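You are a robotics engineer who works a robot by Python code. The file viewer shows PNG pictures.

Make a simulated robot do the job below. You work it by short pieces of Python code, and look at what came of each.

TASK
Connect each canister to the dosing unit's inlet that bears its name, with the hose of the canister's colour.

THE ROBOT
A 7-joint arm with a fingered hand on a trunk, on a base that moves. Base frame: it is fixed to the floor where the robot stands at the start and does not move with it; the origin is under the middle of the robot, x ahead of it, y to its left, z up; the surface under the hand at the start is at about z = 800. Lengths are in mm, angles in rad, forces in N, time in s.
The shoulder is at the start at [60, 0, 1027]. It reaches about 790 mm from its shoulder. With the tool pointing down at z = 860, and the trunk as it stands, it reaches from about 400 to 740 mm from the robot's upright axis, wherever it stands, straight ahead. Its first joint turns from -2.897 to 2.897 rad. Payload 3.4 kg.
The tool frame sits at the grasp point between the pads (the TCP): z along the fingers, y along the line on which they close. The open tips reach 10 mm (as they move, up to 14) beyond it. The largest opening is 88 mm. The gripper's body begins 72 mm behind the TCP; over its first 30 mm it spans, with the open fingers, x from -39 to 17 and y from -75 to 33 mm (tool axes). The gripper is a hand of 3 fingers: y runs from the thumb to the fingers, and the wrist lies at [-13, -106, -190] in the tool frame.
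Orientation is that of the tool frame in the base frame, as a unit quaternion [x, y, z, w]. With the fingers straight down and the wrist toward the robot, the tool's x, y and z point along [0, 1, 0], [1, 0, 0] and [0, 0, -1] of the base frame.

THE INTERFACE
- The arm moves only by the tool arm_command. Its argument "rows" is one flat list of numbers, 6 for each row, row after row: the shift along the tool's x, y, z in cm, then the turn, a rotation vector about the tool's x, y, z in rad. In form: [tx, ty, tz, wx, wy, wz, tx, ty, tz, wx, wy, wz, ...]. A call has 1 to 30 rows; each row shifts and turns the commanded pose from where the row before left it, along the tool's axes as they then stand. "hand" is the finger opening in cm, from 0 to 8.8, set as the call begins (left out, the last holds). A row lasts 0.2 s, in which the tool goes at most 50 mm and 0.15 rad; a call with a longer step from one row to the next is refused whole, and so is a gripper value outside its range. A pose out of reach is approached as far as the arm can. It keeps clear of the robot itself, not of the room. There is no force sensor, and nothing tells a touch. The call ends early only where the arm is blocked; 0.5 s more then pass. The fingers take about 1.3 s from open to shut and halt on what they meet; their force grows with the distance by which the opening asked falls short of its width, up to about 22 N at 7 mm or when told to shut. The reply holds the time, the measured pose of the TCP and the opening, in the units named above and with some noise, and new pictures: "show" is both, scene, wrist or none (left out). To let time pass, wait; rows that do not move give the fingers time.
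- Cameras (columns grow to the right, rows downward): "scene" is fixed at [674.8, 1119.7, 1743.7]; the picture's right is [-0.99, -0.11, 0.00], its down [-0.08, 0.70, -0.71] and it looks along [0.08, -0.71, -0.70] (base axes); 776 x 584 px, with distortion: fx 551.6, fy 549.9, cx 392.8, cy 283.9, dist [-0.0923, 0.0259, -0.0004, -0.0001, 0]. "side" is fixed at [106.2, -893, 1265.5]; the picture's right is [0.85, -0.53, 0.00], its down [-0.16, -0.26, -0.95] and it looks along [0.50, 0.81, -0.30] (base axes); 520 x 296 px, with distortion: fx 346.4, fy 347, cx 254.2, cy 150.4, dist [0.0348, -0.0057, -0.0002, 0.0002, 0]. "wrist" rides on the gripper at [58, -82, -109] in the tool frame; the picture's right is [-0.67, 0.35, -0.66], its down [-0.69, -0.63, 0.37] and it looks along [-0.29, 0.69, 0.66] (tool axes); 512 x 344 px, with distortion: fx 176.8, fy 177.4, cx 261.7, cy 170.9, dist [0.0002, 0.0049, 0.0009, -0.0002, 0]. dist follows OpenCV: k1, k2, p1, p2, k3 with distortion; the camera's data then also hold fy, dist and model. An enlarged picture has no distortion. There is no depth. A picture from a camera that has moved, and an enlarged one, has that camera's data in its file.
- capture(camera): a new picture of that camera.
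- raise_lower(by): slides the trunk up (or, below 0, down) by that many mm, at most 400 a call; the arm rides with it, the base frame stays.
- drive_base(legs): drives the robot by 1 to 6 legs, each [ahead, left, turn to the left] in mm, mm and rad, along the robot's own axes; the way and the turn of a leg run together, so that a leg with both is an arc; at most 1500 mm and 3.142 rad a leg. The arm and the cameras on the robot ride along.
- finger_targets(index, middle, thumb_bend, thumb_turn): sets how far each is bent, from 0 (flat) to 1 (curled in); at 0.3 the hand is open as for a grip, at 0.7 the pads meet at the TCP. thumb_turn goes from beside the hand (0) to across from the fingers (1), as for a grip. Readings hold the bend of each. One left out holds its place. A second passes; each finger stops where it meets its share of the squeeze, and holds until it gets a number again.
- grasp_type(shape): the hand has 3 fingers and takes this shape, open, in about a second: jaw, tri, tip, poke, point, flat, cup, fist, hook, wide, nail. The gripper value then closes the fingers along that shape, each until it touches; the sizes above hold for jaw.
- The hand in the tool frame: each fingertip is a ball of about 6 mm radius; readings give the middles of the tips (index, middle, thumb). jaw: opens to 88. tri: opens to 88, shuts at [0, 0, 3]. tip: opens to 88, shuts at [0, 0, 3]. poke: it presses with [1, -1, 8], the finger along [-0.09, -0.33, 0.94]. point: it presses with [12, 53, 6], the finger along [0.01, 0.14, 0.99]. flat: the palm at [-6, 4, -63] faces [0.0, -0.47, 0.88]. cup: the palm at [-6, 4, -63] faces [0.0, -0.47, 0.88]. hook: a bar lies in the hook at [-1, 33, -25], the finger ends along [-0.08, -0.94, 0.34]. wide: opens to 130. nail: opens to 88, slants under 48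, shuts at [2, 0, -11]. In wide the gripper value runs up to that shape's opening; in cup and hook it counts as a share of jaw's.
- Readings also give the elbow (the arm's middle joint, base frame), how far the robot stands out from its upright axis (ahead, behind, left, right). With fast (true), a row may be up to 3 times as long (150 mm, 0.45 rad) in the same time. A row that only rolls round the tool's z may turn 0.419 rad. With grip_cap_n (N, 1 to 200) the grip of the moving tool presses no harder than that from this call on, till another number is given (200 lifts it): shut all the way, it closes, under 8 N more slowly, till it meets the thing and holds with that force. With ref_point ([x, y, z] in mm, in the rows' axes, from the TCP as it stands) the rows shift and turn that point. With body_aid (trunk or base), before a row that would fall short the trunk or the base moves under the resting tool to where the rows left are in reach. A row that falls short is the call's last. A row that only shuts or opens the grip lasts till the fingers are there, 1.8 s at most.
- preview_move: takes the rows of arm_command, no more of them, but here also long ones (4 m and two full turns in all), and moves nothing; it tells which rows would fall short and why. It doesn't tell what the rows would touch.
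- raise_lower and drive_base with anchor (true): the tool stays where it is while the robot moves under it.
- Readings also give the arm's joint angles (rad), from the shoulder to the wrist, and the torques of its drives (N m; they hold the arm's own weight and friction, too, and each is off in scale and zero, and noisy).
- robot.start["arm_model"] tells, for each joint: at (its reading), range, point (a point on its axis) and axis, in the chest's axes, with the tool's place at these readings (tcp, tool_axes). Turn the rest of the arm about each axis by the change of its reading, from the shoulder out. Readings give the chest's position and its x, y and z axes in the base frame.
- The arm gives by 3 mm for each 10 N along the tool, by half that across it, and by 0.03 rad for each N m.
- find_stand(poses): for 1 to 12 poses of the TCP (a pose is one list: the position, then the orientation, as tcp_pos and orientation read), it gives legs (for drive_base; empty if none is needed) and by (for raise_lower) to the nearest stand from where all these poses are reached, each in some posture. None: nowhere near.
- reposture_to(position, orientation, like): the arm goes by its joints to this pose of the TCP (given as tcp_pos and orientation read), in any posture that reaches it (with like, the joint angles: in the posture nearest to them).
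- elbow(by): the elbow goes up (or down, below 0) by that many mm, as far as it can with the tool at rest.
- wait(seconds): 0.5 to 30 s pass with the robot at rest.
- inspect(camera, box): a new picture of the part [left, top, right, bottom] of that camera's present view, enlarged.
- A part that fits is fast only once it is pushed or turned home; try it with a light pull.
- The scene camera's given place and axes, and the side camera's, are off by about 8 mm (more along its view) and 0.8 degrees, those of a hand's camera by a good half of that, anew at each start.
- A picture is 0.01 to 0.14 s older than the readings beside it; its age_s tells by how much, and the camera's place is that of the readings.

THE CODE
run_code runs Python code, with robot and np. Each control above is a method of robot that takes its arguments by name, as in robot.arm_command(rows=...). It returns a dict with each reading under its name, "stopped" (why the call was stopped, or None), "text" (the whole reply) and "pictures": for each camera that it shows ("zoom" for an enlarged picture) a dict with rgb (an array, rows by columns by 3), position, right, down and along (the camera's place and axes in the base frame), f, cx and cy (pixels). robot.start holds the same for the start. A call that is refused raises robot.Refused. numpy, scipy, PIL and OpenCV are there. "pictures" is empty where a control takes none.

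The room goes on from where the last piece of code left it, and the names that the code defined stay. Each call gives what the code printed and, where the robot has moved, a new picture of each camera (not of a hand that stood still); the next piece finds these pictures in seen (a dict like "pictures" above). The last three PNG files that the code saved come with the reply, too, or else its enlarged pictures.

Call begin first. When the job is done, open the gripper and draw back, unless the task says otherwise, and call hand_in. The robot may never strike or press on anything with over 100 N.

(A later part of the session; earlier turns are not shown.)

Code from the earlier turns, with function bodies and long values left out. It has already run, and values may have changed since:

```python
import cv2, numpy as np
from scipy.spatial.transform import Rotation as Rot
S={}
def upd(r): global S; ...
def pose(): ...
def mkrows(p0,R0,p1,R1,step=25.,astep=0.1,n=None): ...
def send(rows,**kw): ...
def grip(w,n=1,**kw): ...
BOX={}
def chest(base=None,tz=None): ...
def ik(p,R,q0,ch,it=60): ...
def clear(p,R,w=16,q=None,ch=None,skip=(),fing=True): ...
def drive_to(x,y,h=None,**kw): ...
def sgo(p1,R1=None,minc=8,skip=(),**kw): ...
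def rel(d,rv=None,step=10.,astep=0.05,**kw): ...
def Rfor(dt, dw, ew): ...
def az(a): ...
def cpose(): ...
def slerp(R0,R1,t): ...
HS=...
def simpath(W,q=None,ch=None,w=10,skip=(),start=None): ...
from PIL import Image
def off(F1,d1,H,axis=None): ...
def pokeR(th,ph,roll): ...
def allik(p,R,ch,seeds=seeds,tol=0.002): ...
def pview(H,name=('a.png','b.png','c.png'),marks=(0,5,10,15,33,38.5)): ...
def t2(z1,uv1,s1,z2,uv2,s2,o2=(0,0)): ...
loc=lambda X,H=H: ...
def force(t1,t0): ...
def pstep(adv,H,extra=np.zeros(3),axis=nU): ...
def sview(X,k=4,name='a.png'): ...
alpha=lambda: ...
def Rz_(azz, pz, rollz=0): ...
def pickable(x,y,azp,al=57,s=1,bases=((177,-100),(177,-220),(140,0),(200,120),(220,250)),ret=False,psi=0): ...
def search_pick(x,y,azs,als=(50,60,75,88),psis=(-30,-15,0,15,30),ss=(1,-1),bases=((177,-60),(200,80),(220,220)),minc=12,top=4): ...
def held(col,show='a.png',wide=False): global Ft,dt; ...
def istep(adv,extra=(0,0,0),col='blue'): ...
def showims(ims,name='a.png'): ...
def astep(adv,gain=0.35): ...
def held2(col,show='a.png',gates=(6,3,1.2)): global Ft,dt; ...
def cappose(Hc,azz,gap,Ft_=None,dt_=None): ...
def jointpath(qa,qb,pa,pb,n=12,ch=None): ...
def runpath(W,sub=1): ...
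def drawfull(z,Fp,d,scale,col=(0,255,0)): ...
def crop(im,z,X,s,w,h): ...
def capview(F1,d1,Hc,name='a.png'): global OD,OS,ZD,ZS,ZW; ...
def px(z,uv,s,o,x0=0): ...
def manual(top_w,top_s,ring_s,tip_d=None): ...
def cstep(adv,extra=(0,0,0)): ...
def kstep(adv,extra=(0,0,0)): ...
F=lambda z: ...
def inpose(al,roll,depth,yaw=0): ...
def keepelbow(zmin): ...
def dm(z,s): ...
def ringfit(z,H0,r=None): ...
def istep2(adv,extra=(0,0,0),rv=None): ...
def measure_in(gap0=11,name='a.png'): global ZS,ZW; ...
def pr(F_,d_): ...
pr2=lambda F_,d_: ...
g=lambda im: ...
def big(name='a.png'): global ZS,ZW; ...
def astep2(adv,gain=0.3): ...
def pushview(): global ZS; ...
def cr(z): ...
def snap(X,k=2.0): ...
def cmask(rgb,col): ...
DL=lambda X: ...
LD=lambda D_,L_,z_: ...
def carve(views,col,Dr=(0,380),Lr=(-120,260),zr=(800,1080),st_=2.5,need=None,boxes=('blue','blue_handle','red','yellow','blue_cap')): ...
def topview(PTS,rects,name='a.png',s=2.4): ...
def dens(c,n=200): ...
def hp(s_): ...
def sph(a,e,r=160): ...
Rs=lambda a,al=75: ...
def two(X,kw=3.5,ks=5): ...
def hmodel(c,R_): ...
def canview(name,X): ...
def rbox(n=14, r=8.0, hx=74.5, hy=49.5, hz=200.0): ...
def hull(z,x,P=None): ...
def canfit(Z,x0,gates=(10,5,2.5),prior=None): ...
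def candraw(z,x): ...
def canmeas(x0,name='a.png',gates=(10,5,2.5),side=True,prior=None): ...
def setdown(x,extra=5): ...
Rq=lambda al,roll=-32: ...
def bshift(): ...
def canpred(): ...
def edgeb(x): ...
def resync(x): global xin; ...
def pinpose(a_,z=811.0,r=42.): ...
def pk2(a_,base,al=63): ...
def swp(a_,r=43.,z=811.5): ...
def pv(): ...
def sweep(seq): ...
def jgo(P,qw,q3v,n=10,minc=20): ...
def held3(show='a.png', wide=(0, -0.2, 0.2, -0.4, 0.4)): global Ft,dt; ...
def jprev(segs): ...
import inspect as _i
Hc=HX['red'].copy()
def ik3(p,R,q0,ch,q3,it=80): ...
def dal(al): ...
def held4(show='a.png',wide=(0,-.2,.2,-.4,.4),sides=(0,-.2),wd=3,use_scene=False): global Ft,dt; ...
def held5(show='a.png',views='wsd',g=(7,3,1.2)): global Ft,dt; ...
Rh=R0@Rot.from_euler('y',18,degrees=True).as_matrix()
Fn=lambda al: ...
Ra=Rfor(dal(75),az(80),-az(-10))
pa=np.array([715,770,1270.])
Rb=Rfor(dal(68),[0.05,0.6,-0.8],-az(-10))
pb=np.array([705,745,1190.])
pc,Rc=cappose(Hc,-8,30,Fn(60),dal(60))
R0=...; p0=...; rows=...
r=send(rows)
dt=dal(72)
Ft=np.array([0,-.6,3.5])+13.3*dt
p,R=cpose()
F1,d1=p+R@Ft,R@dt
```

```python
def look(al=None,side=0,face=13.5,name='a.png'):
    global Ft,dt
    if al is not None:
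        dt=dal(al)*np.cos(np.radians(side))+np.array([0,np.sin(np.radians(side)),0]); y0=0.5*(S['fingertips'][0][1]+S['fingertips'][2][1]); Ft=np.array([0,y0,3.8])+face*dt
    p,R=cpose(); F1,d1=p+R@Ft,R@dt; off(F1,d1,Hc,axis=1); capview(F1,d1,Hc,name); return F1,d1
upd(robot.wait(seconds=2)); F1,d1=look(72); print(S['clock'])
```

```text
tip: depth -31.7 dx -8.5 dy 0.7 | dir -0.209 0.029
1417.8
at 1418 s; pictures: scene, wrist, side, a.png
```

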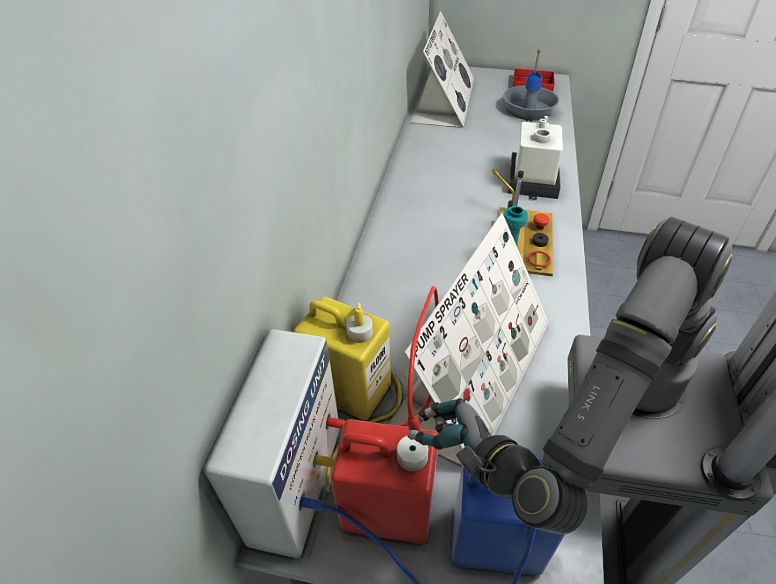

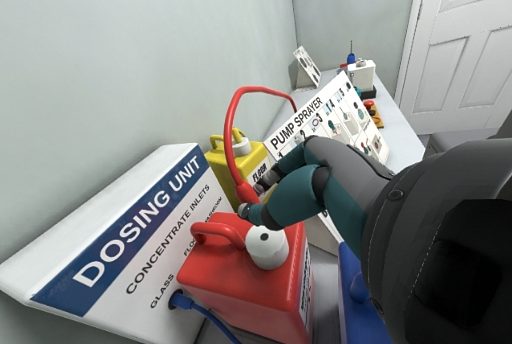

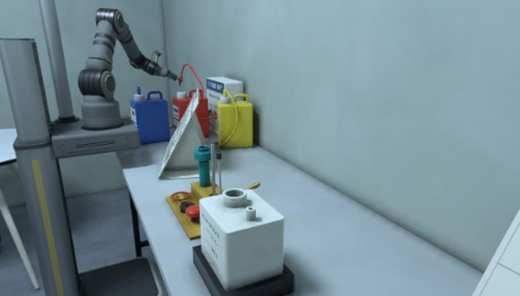

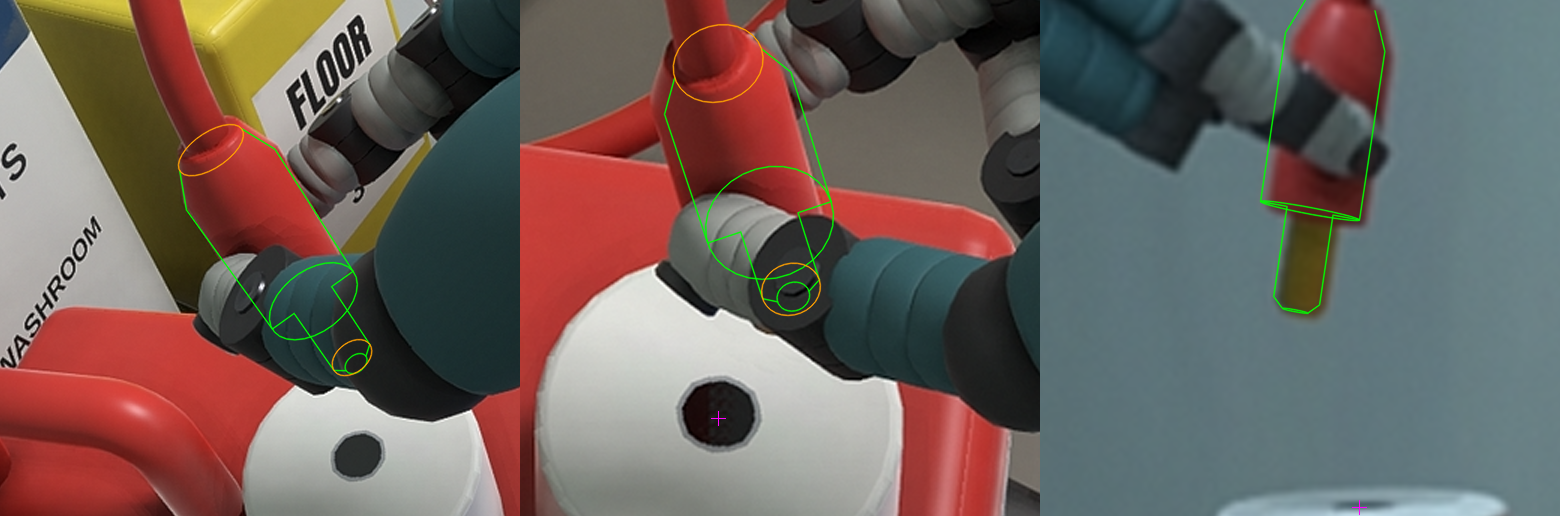

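```python
pc,Rc=cappose(Hc,17,30,Fn(60),dal(60))
sgo(pc,Rc,step=14,astep=0.11,skip=('red_cap',)); upd(robot.wait(seconds=2)); print(S['joint angles'],S['clock'])
F1,d1=look(64)
```

```text
path clearance (47, 'red_handle', 'f1', np.float64(0.92)) ik 0.001 [-0.89  0.17  0.12  2.18 -1.43  1.14 -2.78]
[-0.88, 0.168, 0.127, 2.182, -1.438, 1.134, -2.787] 1421.4
tip: depth -28.4 dx -2.8 dy -2.6 | dir -0.069 -0.026
at 1421 s; pictures: scene, wrist, side, a.png
```

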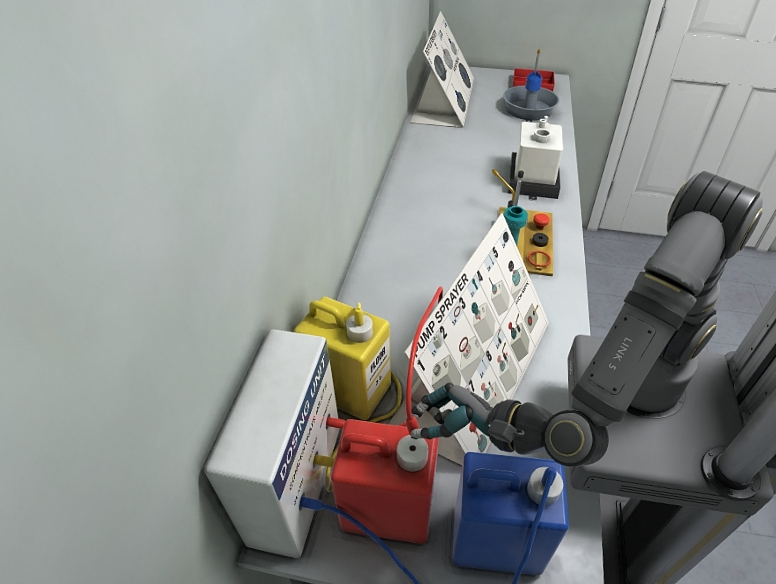

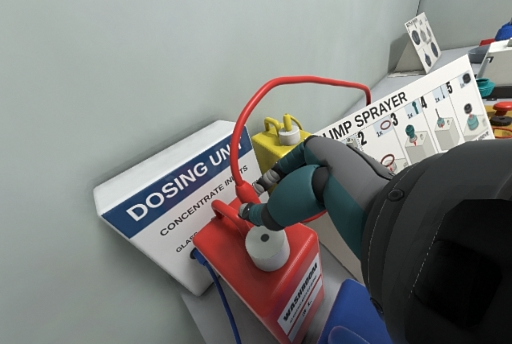

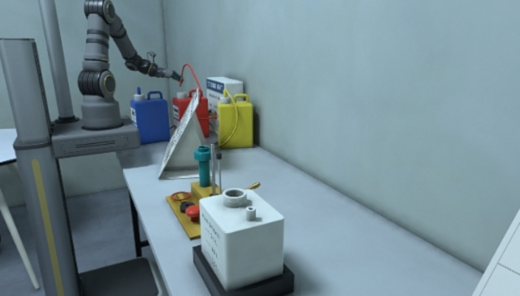

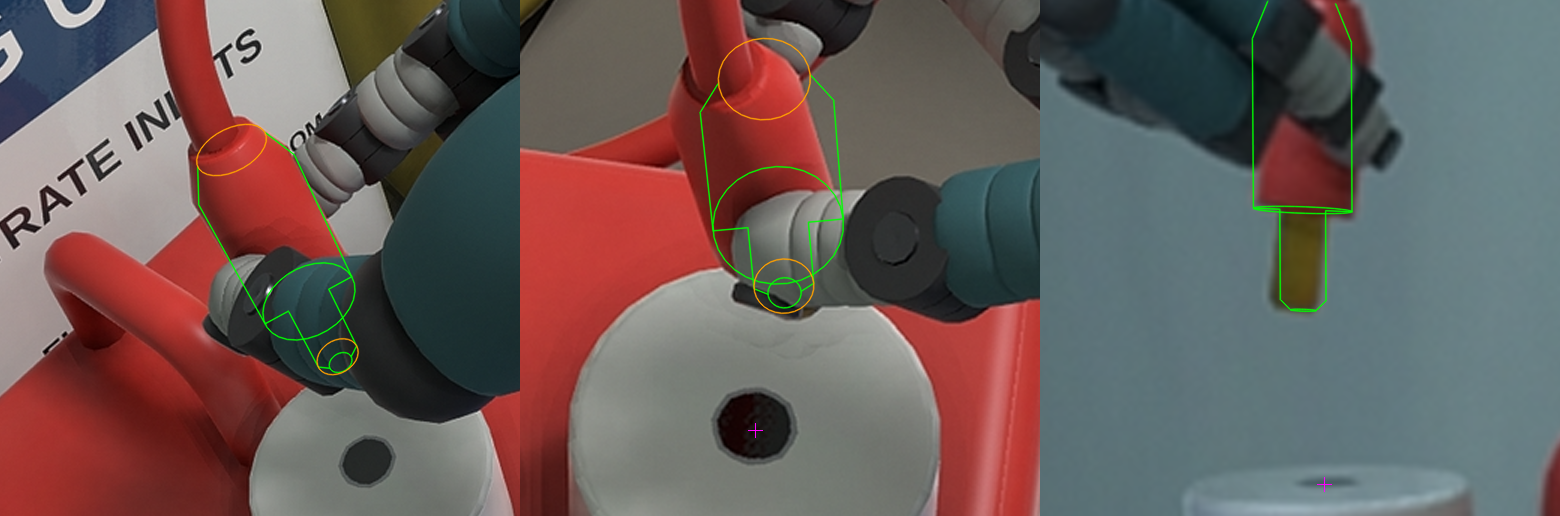

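```python
upd(robot.wait(seconds=7)); F1,d1=look(62)
```

```text
tip: depth -28.4 dx -1.8 dy -2.3 | dir -0.035 -0.015
at 1428 s; pictures: scene, wrist, side, a.png
```

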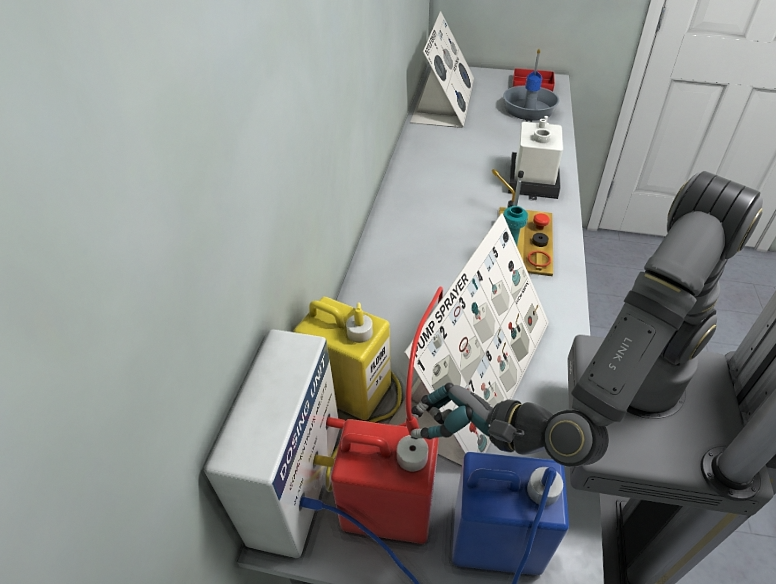

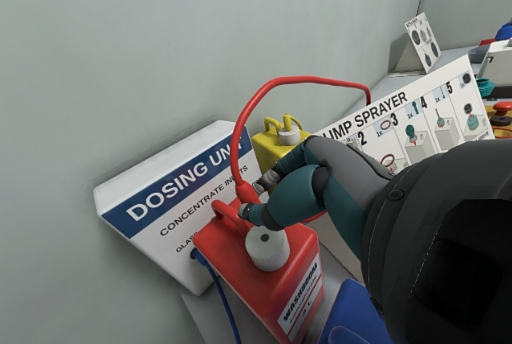

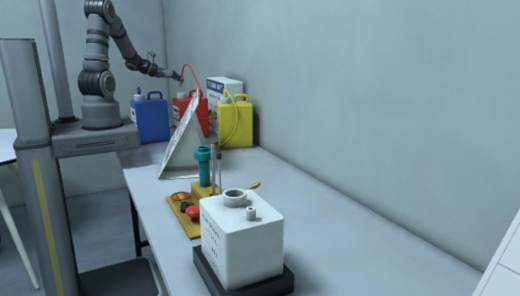

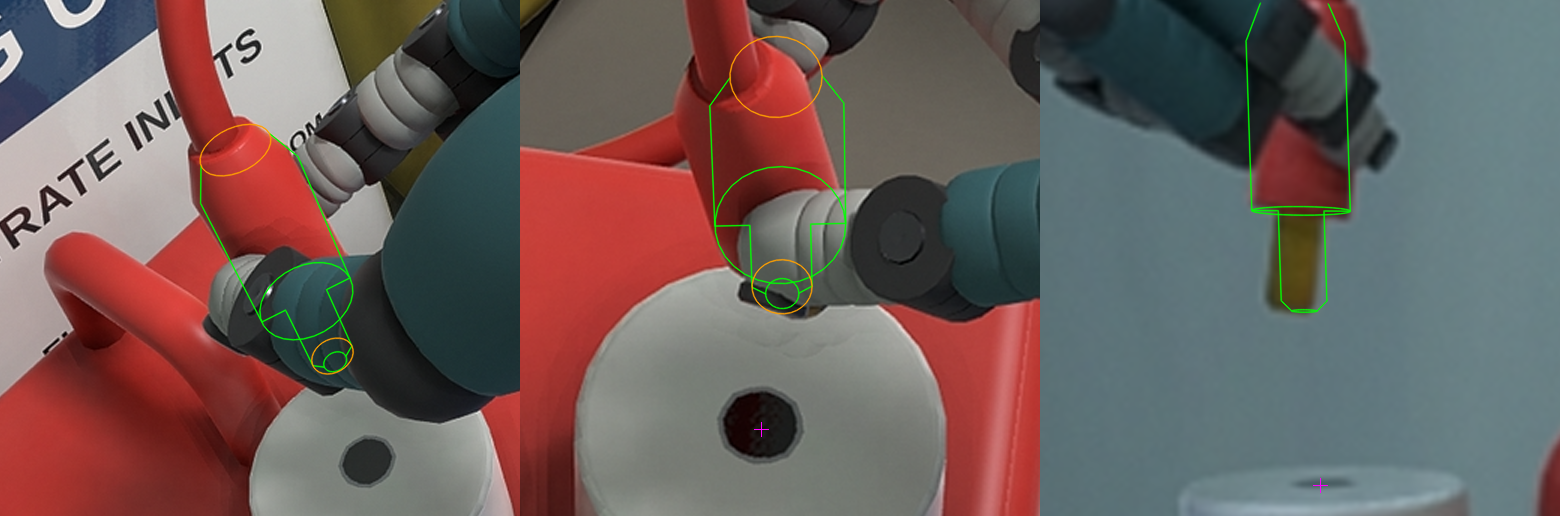

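```python
q0=np.array(S['joint angles'])
for al in (62,66,69):
  for azz in (-12,0,25,32,38,45):
    p_,R_=cappose(Hc,azz,-11,Fn(al),dal(al)); q=q0.copy(); p0,R0=pose()
    for t in np.linspace(0,1,8)[1:]: q,e=ik(p0+(p_-p0)*t,slerp(R0,R_,t),q,chest())
    print(al,azz,np.round(q,2),round(e,3),clear(p_,R_,w=11,q=q,skip=('red_cap','red','red_handle'))[:2])
print(BOX['bplug'],BOX['blue_handle'],HS)
```

```text
62 -12 [-0.95  0.59  0.13  1.73 -1.14  1.56 -2.63] 0.0 [(16, 'blue_handle', 'h1'), (49, 'blue', 'f10')]
62 0 [-0.94  0.46  0.13  1.95 -1.28  1.4  -2.62] 0.0 [(16, 'blue_handle', 'h2'), (29, 'bplug', 'h4')]
62 25 [-0.87  0.22  0.1   2.31 -1.7   1.04 -2.54] 0.0 [(11, 'bplug', 'h4'), (25, 'blue_handle', 'h3')]
62 32 [-0.84  0.16  0.08  2.39 -1.87  0.94 -2.49] 0.0 [(21, 'bplug', 'h4'), (30, 'blue_handle', 'h6')]
62 38 [-0.8   0.12  0.05  2.45 -2.04  0.85 -2.43] 0.0 [(33, 'bplug', 'h5'), (34, 'blue_handle', 'h6')]
62 45 [-0.75  0.08  0.02  2.5  -2.28  0.76 -2.33] 0.0 [(40, 'blue_handle', 'h6'), (50, 'bplug', 'h4')]
66 -12 [-0.96  0.61  0.12  1.75 -1.18  1.58 -2.56] 0.0 [(10, 'blue_handle', 'h1'), (45, 'blue', 'f10')]
66 0 [-0.95  0.49  0.13  1.96 -1.33  1.42 -2.53] 0.0 [(9, 'blue_handle', 'h2'), (20, 'bplug', 'h4')]
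66 25 [-0.88  0.25  0.1   2.33 -1.77  1.09 -2.42] 0.0 [(2, 'bplug', 'h4'), (18, 'blue_handle', 'h3')]
66 32 [-0.85  0.2   0.08  2.41 -1.95  0.99 -2.36] 0.0 [(12, 'bplug', 'h5'), (27, 'blue_handle', 'h6')]
66 38 [-0.81  0.15  0.05  2.47 -2.13  0.92 -2.3 ] 0.0 [(26, 'bplug', 'h5'), (31, 'blue_handle', 'h6')]
66 45 [-0.75  0.12  0.01  2.52 -2.37  0.84 -2.19] 0.0 [(38, 'blue_handle', 'h6'), (46, 'bplug', 'h5')]
69 -12 [-0.98  0.63  0.12  1.75 -1.21  1.6  -2.5 ] 0.0 [(5, 'blue_handle', 'h2'), (41, 'blue', 'h3')]
69 0 [-0.96  0.51  0.12  1.97 -1.36  1.44 -2.46] 0.0 [(3, 'blue_handle', 'h2'), (14, 'bplug', 'h4')]
69 25 [-0.89  0.28  0.1   2.34 -1.82  1.13 -2.33] 0.0 [(-5, 'bplug', 'h5'), (13, 'blue_handle', 'h3')]
69 32 [-0.85  0.22  0.07  2.43 -2.    1.04 -2.27] 0.0 [(6, 'bplug', 'h5'), (24, 'blue_handle', 'h6')]
69 38 [-0.81  0.18  0.05  2.48 -2.18  0.98 -2.2 ] 0.0 [(22, 'bplug', 'h5'), (30, 'blue_handle', 'h6')]
69 45 [-0.76  0.15  0.01  2.53 -2.43  0.91 -2.11] 0.0 [(37, 'blue_handle', 'h6'), (44, 'bplug', 'h5')]
(array([ 506.936,  754.396, 1044.148]), array([[1., 0., 0.],
       [0., 1., 0.],
       [0., 0., 1.]]), array([ 9.,  9., 19.])) (array([ 577.92 ,  752.909, 1019.   ]), array([[ 1.   ,  0.021,  0.   ],
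       [-0.021,  1.   , -0.   ],
       [-0.   ,  0.   ,  1.   ]]), array([37.,  7., 19.])) [((-8, 25, -72), 20), ((-10, 0, -88), 25), ((-12, -28, -104), 30), ((-13, -52, -124), 37), ((-13, -78, -154), 38), ((-13, -106, -190), 46), ((0, -35, -62), 18), ((62, -93, -119), 24), ((40, -78, -122), 16), ((52, -120, -150), 16)]
at 1428 s; pictures: none, as the robot has not moved
```

```python
r=drive_to(228,480,anchor=True); print(r['stopped'],S['joint angles'])
pc,Rc=cappose(Hc,37,14,Fn(67),dal(67))
sgo(pc,Rc,step=10,astep=0.08,skip=('red_cap',)); print(S['joint angles'],S['clock'])
F1,d1=look(67)
```

```text
base [228.3, 479.5, -0.088] tcp [694.5, 719.1, 1086.1]
None [-0.899, 0.295, 0.143, 2.005, -1.412, 1.175, -2.827]
path clearance (32, 'red_handle', 'f1', np.float64(1.0)) ik 0.0 [-0.84  0.19  0.08  2.31 -1.97  0.92 -2.44]
[-0.836, 0.197, 0.08, 2.302, -1.977, 0.915, -2.443] 1431.9
tip: depth -13.9 dx 0.5 dy -1.6 | dir -0.000 0.001
at 1432 s; pictures: scene, wrist, side, a.png
```

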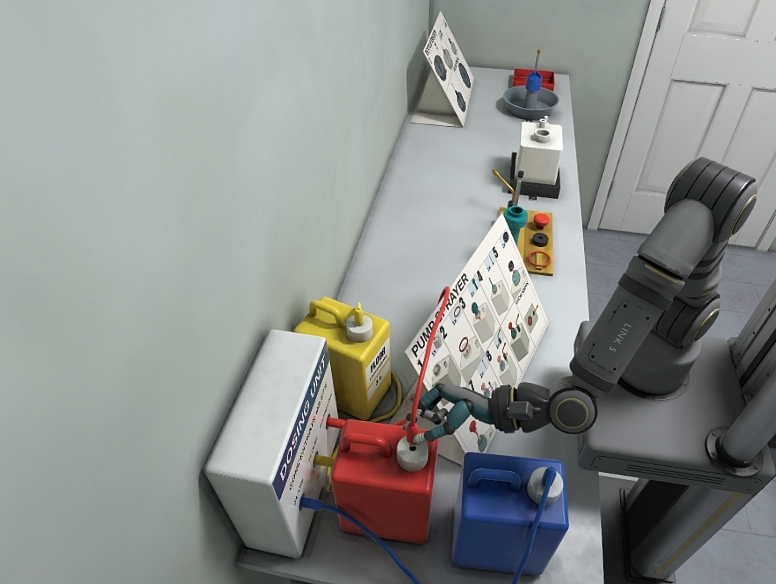

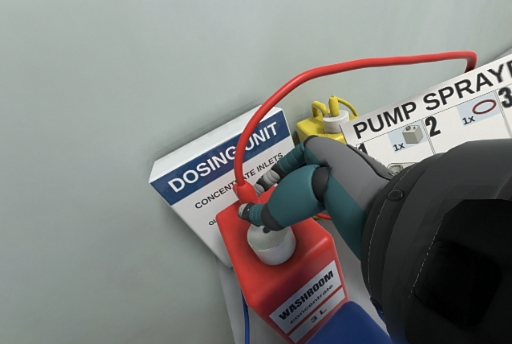

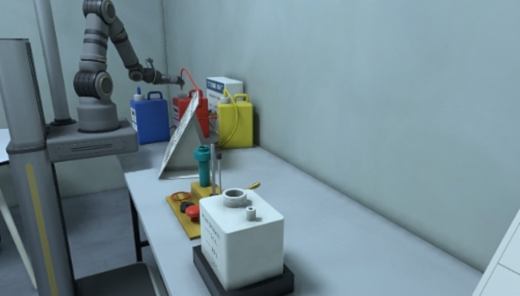

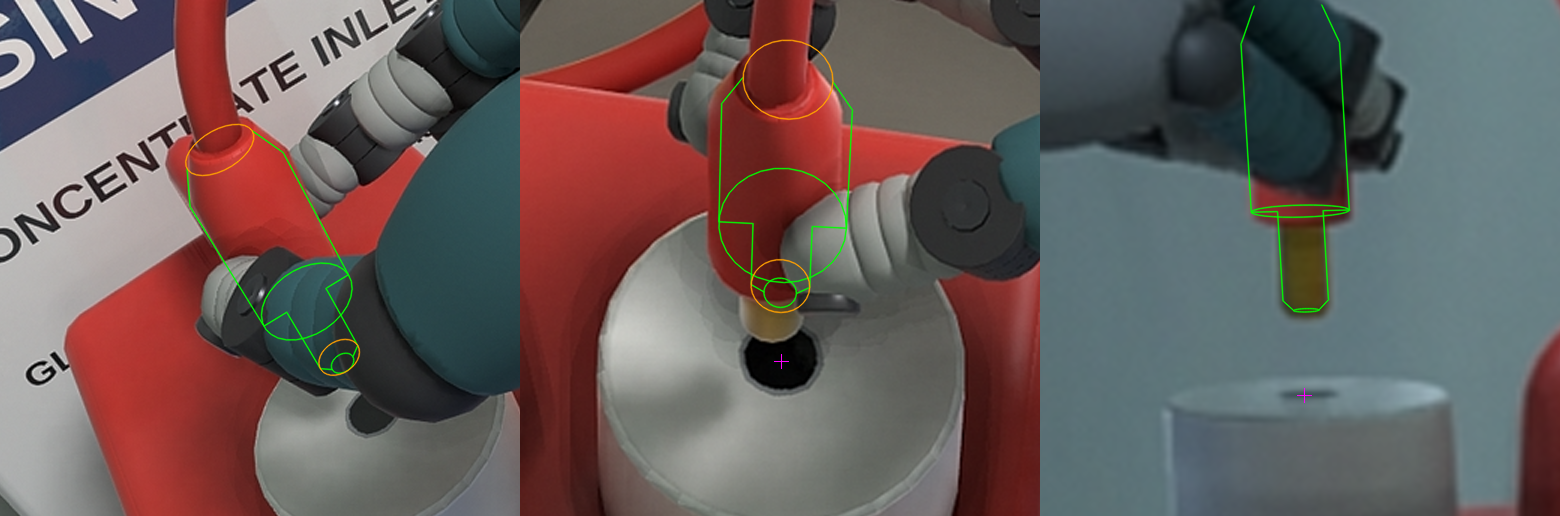

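```python
F2,d2=manual((216,143),(780,86),(771,314),(1303,306)); off(F2,d2,Hc,axis=1)
p,R=cpose(); print(R.T@(F2-p),R.T@d2)
```

```text
top [ 1.482 -1.244 62.623] [0.62 0.62] ring [ 1.285  2.522 15.774] dir [-0.004  0.08  -0.997]
  ring by side [ 1.336  1.484 13.942] [0. 0.]
tip: depth -14.2 dx 1.3 dy 2.7 | dir -0.004 0.080
[-11.258  -2.272  11.197] [-0.9   -0.066  0.431]
at 1432 s; pictures: none, as the robot has not moved
```

```python
p,R=cpose(); d2=np.array([0.0,0.068,-1.]); d2/=np.linalg.norm(d2); tip=Hc+[1.3,2.0,13.0]
Ft=R.T@(tip-15.9*d2-p); dt=R.T@d2
def retarget(tipnow,dnow,tipwant,dwant=(0,0,-1.)):
    p,R=cpose(); pc_,Rc_=pose()
    ax=np.cross(dnow,dwant); Q=Rot.from_rotvec(ax).as_matrix()
    pn=tipwant-Q@(tipnow-p); return pn-p,Q
dp,Q=retarget(tip,d2,Hc+[0,0,4.]); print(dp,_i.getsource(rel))
```

```text
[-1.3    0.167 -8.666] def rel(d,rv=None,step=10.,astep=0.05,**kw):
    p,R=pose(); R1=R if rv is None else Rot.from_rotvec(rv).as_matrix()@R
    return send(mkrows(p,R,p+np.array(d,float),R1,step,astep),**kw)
at 1432 s; pictures: none, as the robot has not moved
```

```python
rel(dp,Rot.from_matrix(Q).as_rotvec(),step=4,astep=0.03); print(S['joint angles'])
F1,d1=look()
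```

```text
[-0.846, 0.225, 0.082, 2.299, -1.967, 0.948, -2.491]
tip: depth -3.4 dx -0.3 dy 0.1 | dir 0.001 0.004
at 1433 s; pictures: scene, wrist, side, a.png
```

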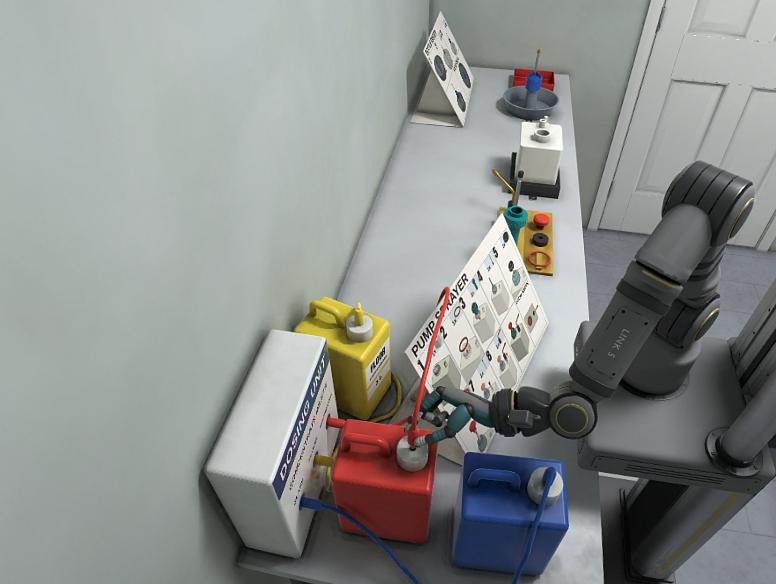

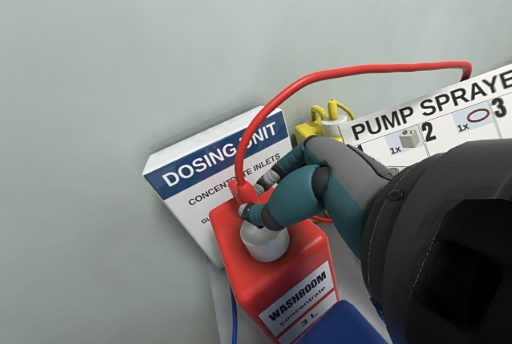

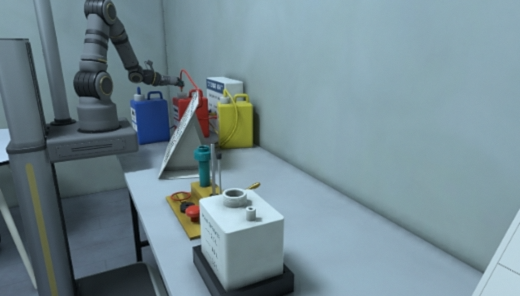

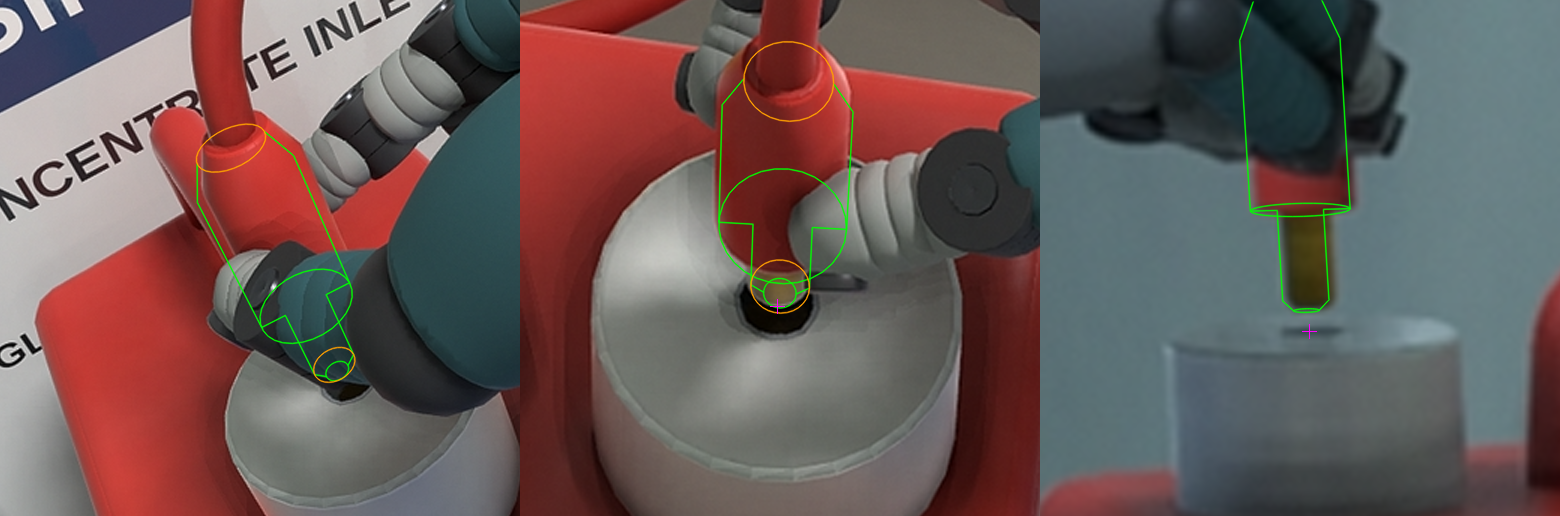

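```python
t0=list(S['joint torques'])
ims=[cstep(4,(0,0.4,0)),cstep(4),cstep(3)]
Image.fromarray(np.vstack(ims)).save('a.png')
```

```text
pinch [-0.8 -1.4 29.9] w 10.4 [0.3, 11.4, 2.9] [0.2, -12.2, 1.7] force [-0.8 -0.9  0.1]
pinch [-0.1 -0.8 27. ] w 10.4 [0.3, 11.4, 2.9] [0.2, -12.2, 1.7] force [-0.2 -1.9 -0.5]
pinch [-2.  -2.5 24.9] w 10.4 [0.3, 11.4, 2.9] [0.9, -12.0, 1.8] force [-2.6 -0.5 -2.4]
at 1435 s; pictures: scene, wrist, side, a.png
```

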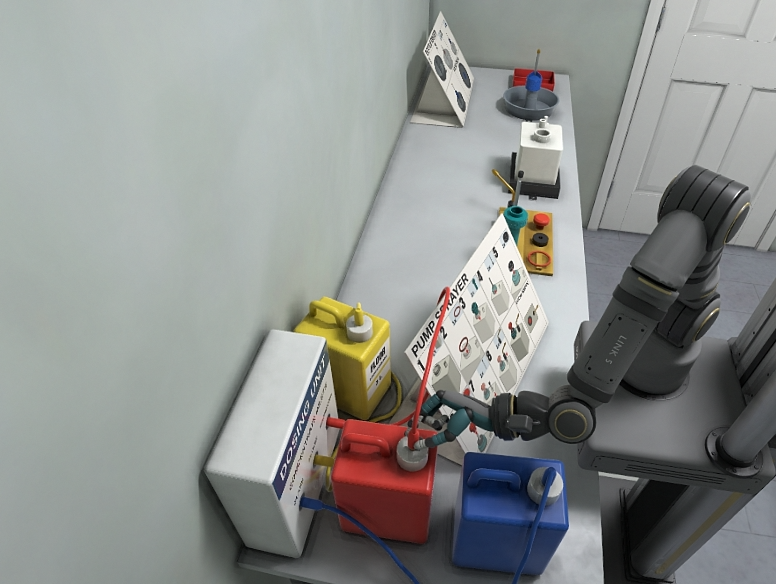

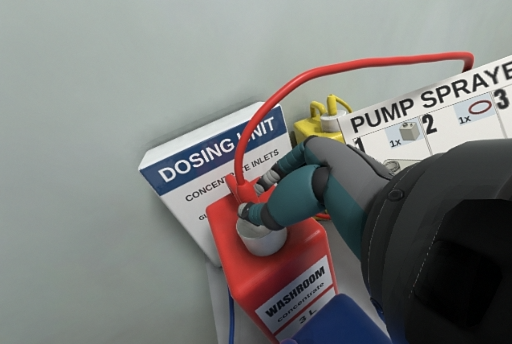

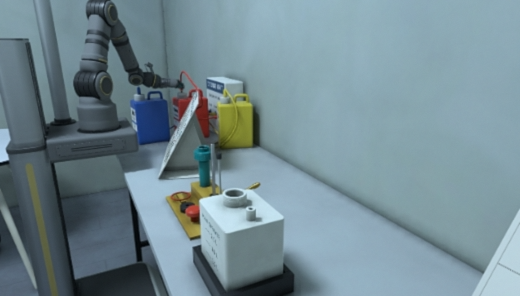

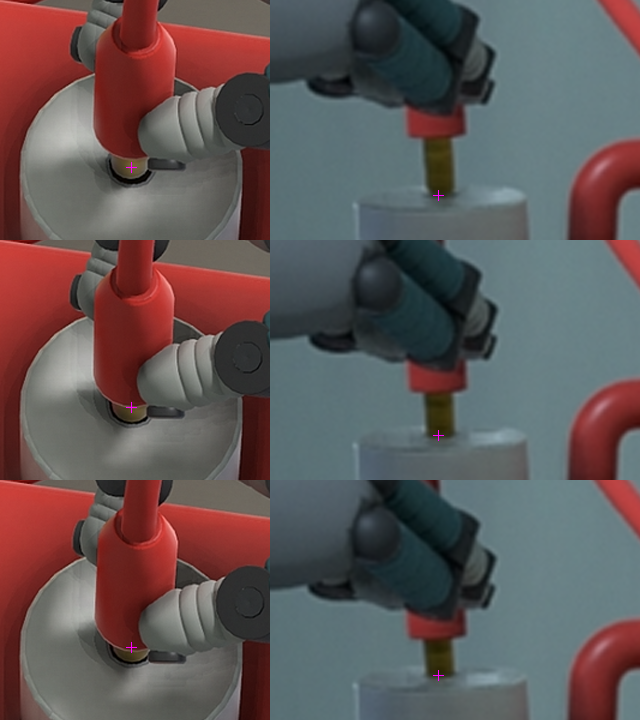

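```python
ims=[cstep(2,(1.3,1.7,0)),cstep(2.5),cstep(2)]
Image.fromarray(np.vstack(ims)).save('a.png')
```

```text
pinch [-0.3 -1.2 22.5] w 10.4 [0.3, 11.4, 2.9] [0.9, -12.0, 1.8] force [-2.2 -0.2 -2. ]
pinch [ 0.7 -0.2 20.2] w 10.7 [0.3, 11.4, 2.9] [0.9, -12.0, 1.8] force [-1.9 -0.3 -2.2]
pinch [-0.7  0.3 19.6] w 10.8 [0.3, 11.4, 2.9] [0.9, -12.0, 1.8] force [-4.4 -2.6 -4.1]
at 1437 s; pictures: scene, wrist, side, a.png
```

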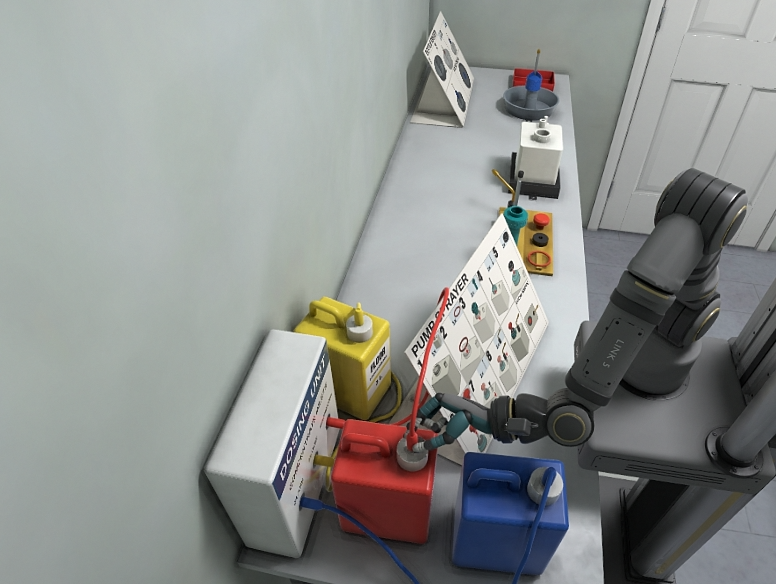

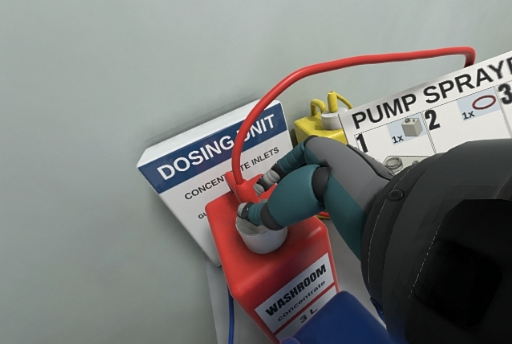

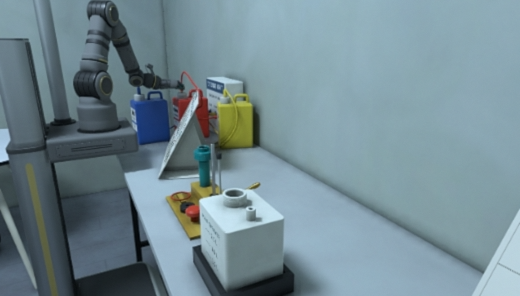

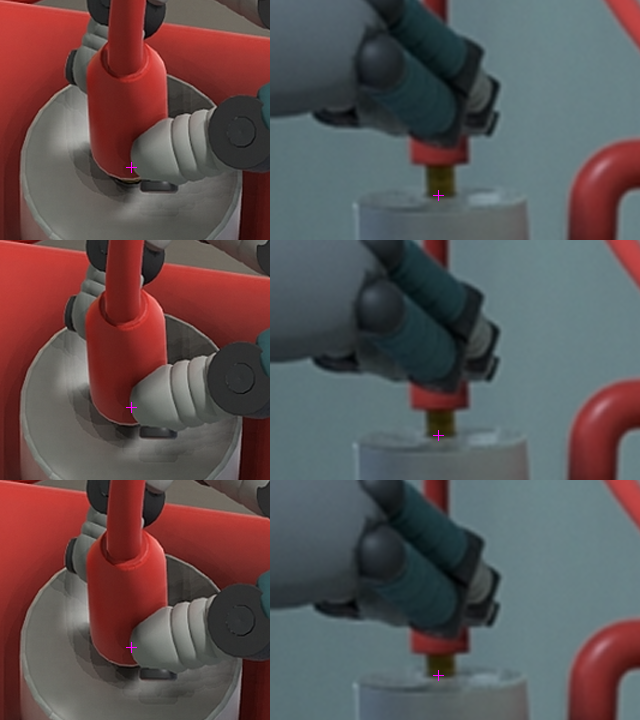

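```python
ims=[cstep(2,(-0.8,-0.3,0)),cstep(2)]
Image.fromarray(np.vstack(ims)).save('a.png')
```

```text
pinch [-0.1 -1.  17.8] w 10.7 [0.3, 11.4, 2.9] [0.9, -12.0, 1.8] force [-6.7 -2.  -4.4]
pinch [-0.8 -2.3 16.5] w 10.7 [0.3, 11.4, 2.9] [1.9, -11.4, 1.9] force [-5.2 -1.5 -6.6]
at 1438 s; pictures: scene, wrist, side, a.png
```

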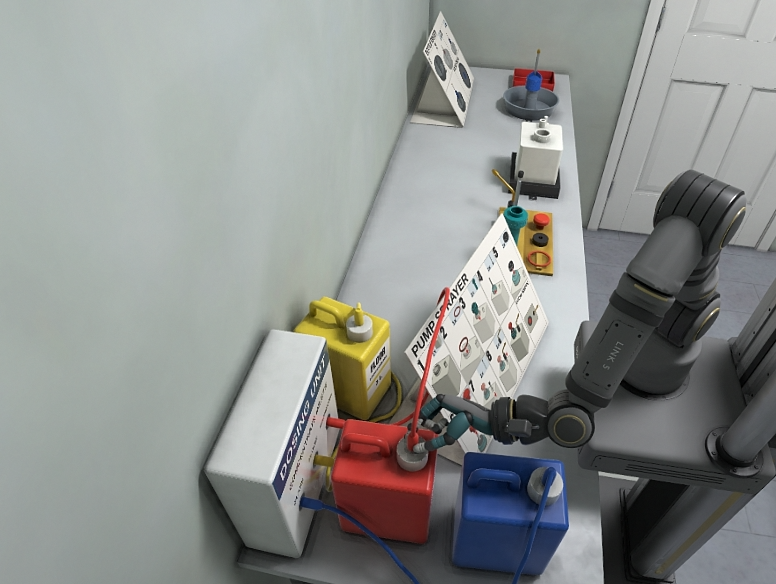

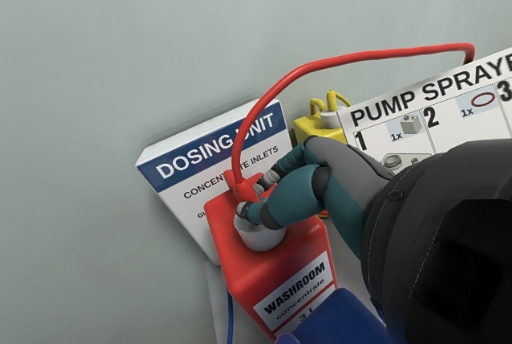

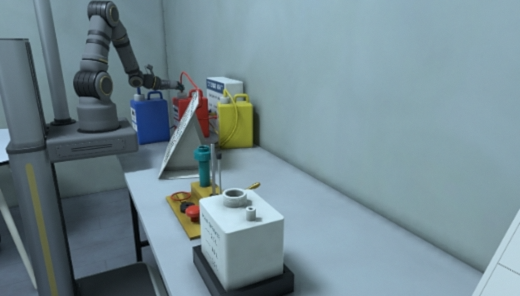

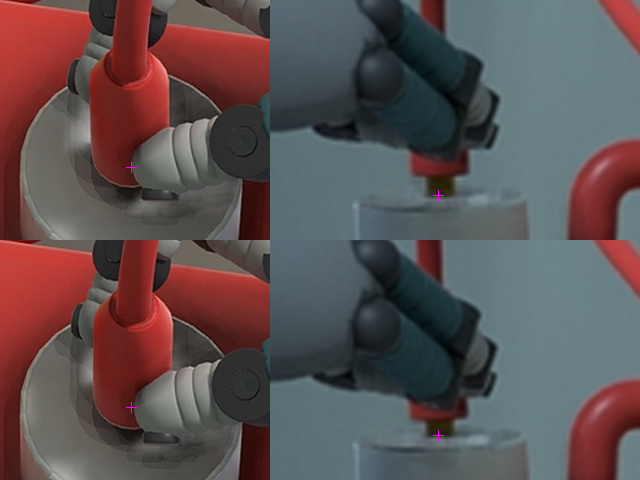

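```python
grip(0,n=2,grip_cap_n=18); print(S['width'],S['fingertips'])
ims=[cstep(2,(0.4,0.8,0)),cstep(2),cstep(2)]
Image.fromarray(np.vstack(ims)).save('a.png')
```

```text
9.8 [[0.3, 11.4, 2.9], [-6.9, -1.7, -48.9], [1.8, -10.6, 2.1]]
pinch [-1.4 -2.4 14.7] w 9.4 [0.3, 11.4, 2.9] [1.8, -10.6, 2.1] force [-8.6 -3.3 -7.2]
pinch [-0.6 -1.4 10.9] w 9.3 [0.3, 11.4, 2.9] [0.8, -10.9, 2.1] force [-7.2 -2.7 -6.5]
pinch [-0.5  0.2 11. ] w 9.6 [0.3, 11.4, 2.9] [0.8, -10.9, 2.1] force [-12.3  -4.   -7.5]
at 1441 s; pictures: scene, wrist, side, a.png
```

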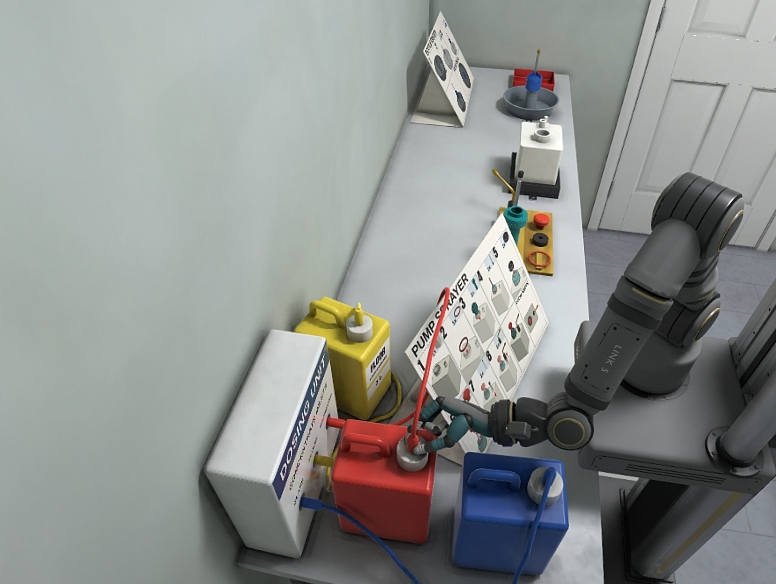

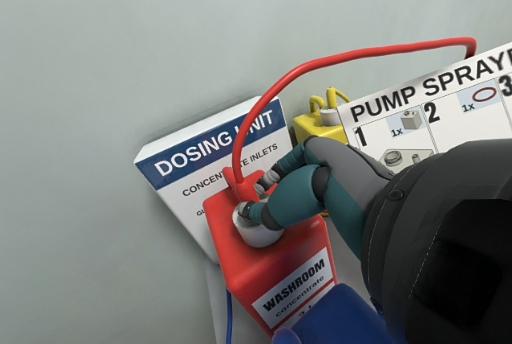

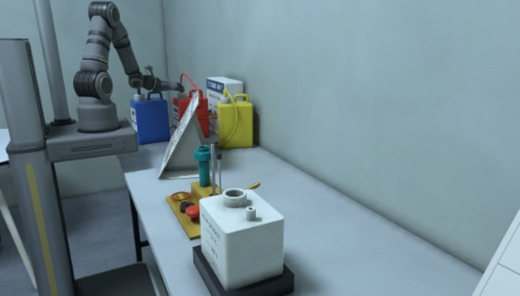

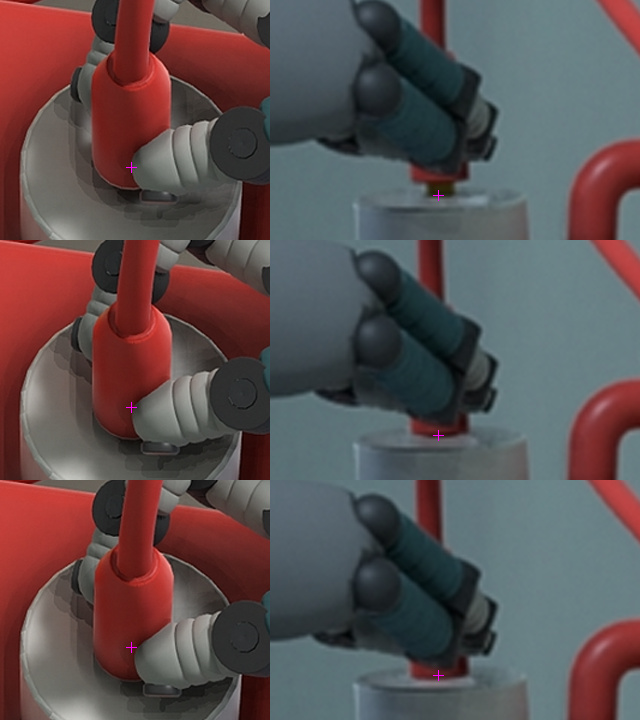

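```python
ims=[cstep(1.0)]
print(pose()[0]-cpose()[0])
ims.append(cstep(-4)); print(pose()[0]-cpose()[0])
grip(0,n=1,grip_cap_n=10)
ims.append(cstep(-2.5)); print(pose()[0]-cpose()[0])
Image.fromarray(np.vstack(ims)).save('a.png')
```

```text
pinch [-0.6  0.2 10.8] w 9.6 [0.3, 11.4, 2.9] [0.8, -10.9, 2.1] force [-9.4 -3.4 -9.1]
[ 0.471 -1.239  0.359]
pinch [-0.1 -0.6 12.2] w 9.6 [0.3, 11.4, 2.9] [0.3, -10.7, 1.5] force [-6.   0.3 -3.5]
[-0.197  0.09   0.247]
pinch [-1.7 -0.8 11.5] w 10.7 [2.5, 10.7, 3.8] [-1.0, -12.1, 1.9] force [-2.8  0.5 -0.2]
[1.451 1.423 0.906]
at 1444 s; pictures: scene, wrist, side, a.png
```

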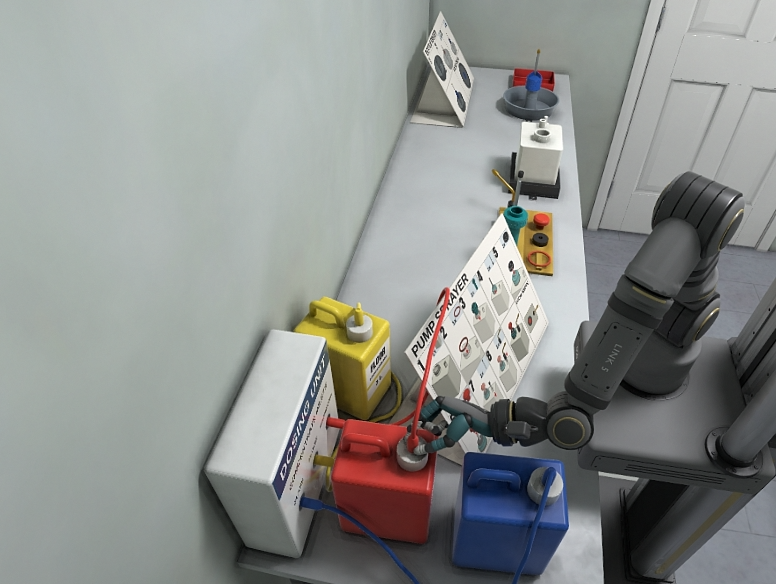

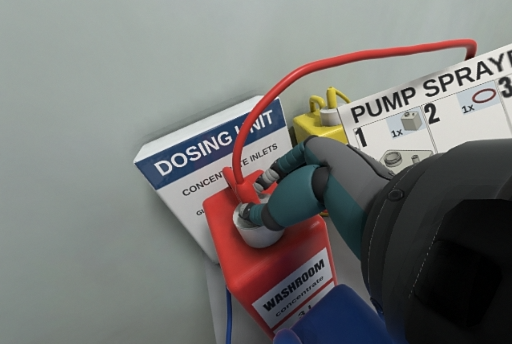

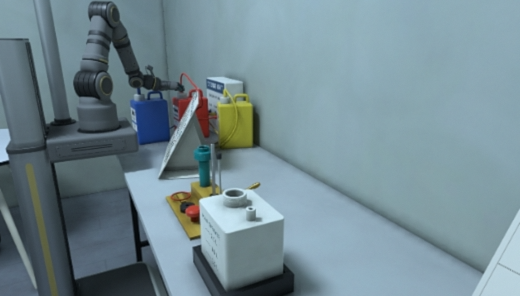

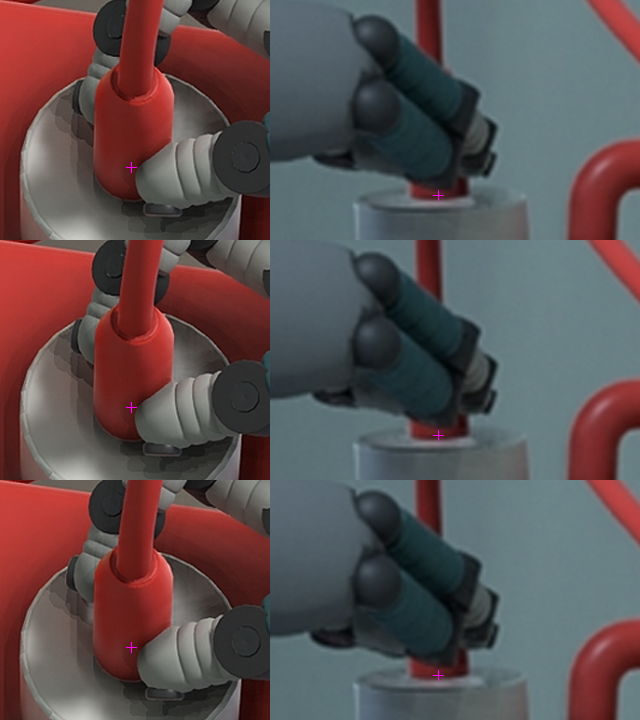

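```python
ims=[cstep(-2),cstep(-1.5)]
ims.append(cstep(3.5))
Image.fromarray(np.vstack(ims)).save('a.png')
```

```text
pinch [-1.5  0.9 12.8] w 10.6 [2.5, 10.7, 3.8] [-0.9, -11.5, 1.8] force [-0.3  1.8  1.7]
pinch [-1.5  1.2 13.2] w 10.6 [0.7, 10.3, 3.9] [-0.9, -11.5, 1.8] force [0.6 2.4 3. ]
pinch [-1.7  1.  13. ] w 10.6 [0.7, 10.3, 3.9] [-0.9, -11.5, 1.8] force [-0.6  0.9  2. ]
at 1445 s; pictures: scene, wrist, side, a.png
```

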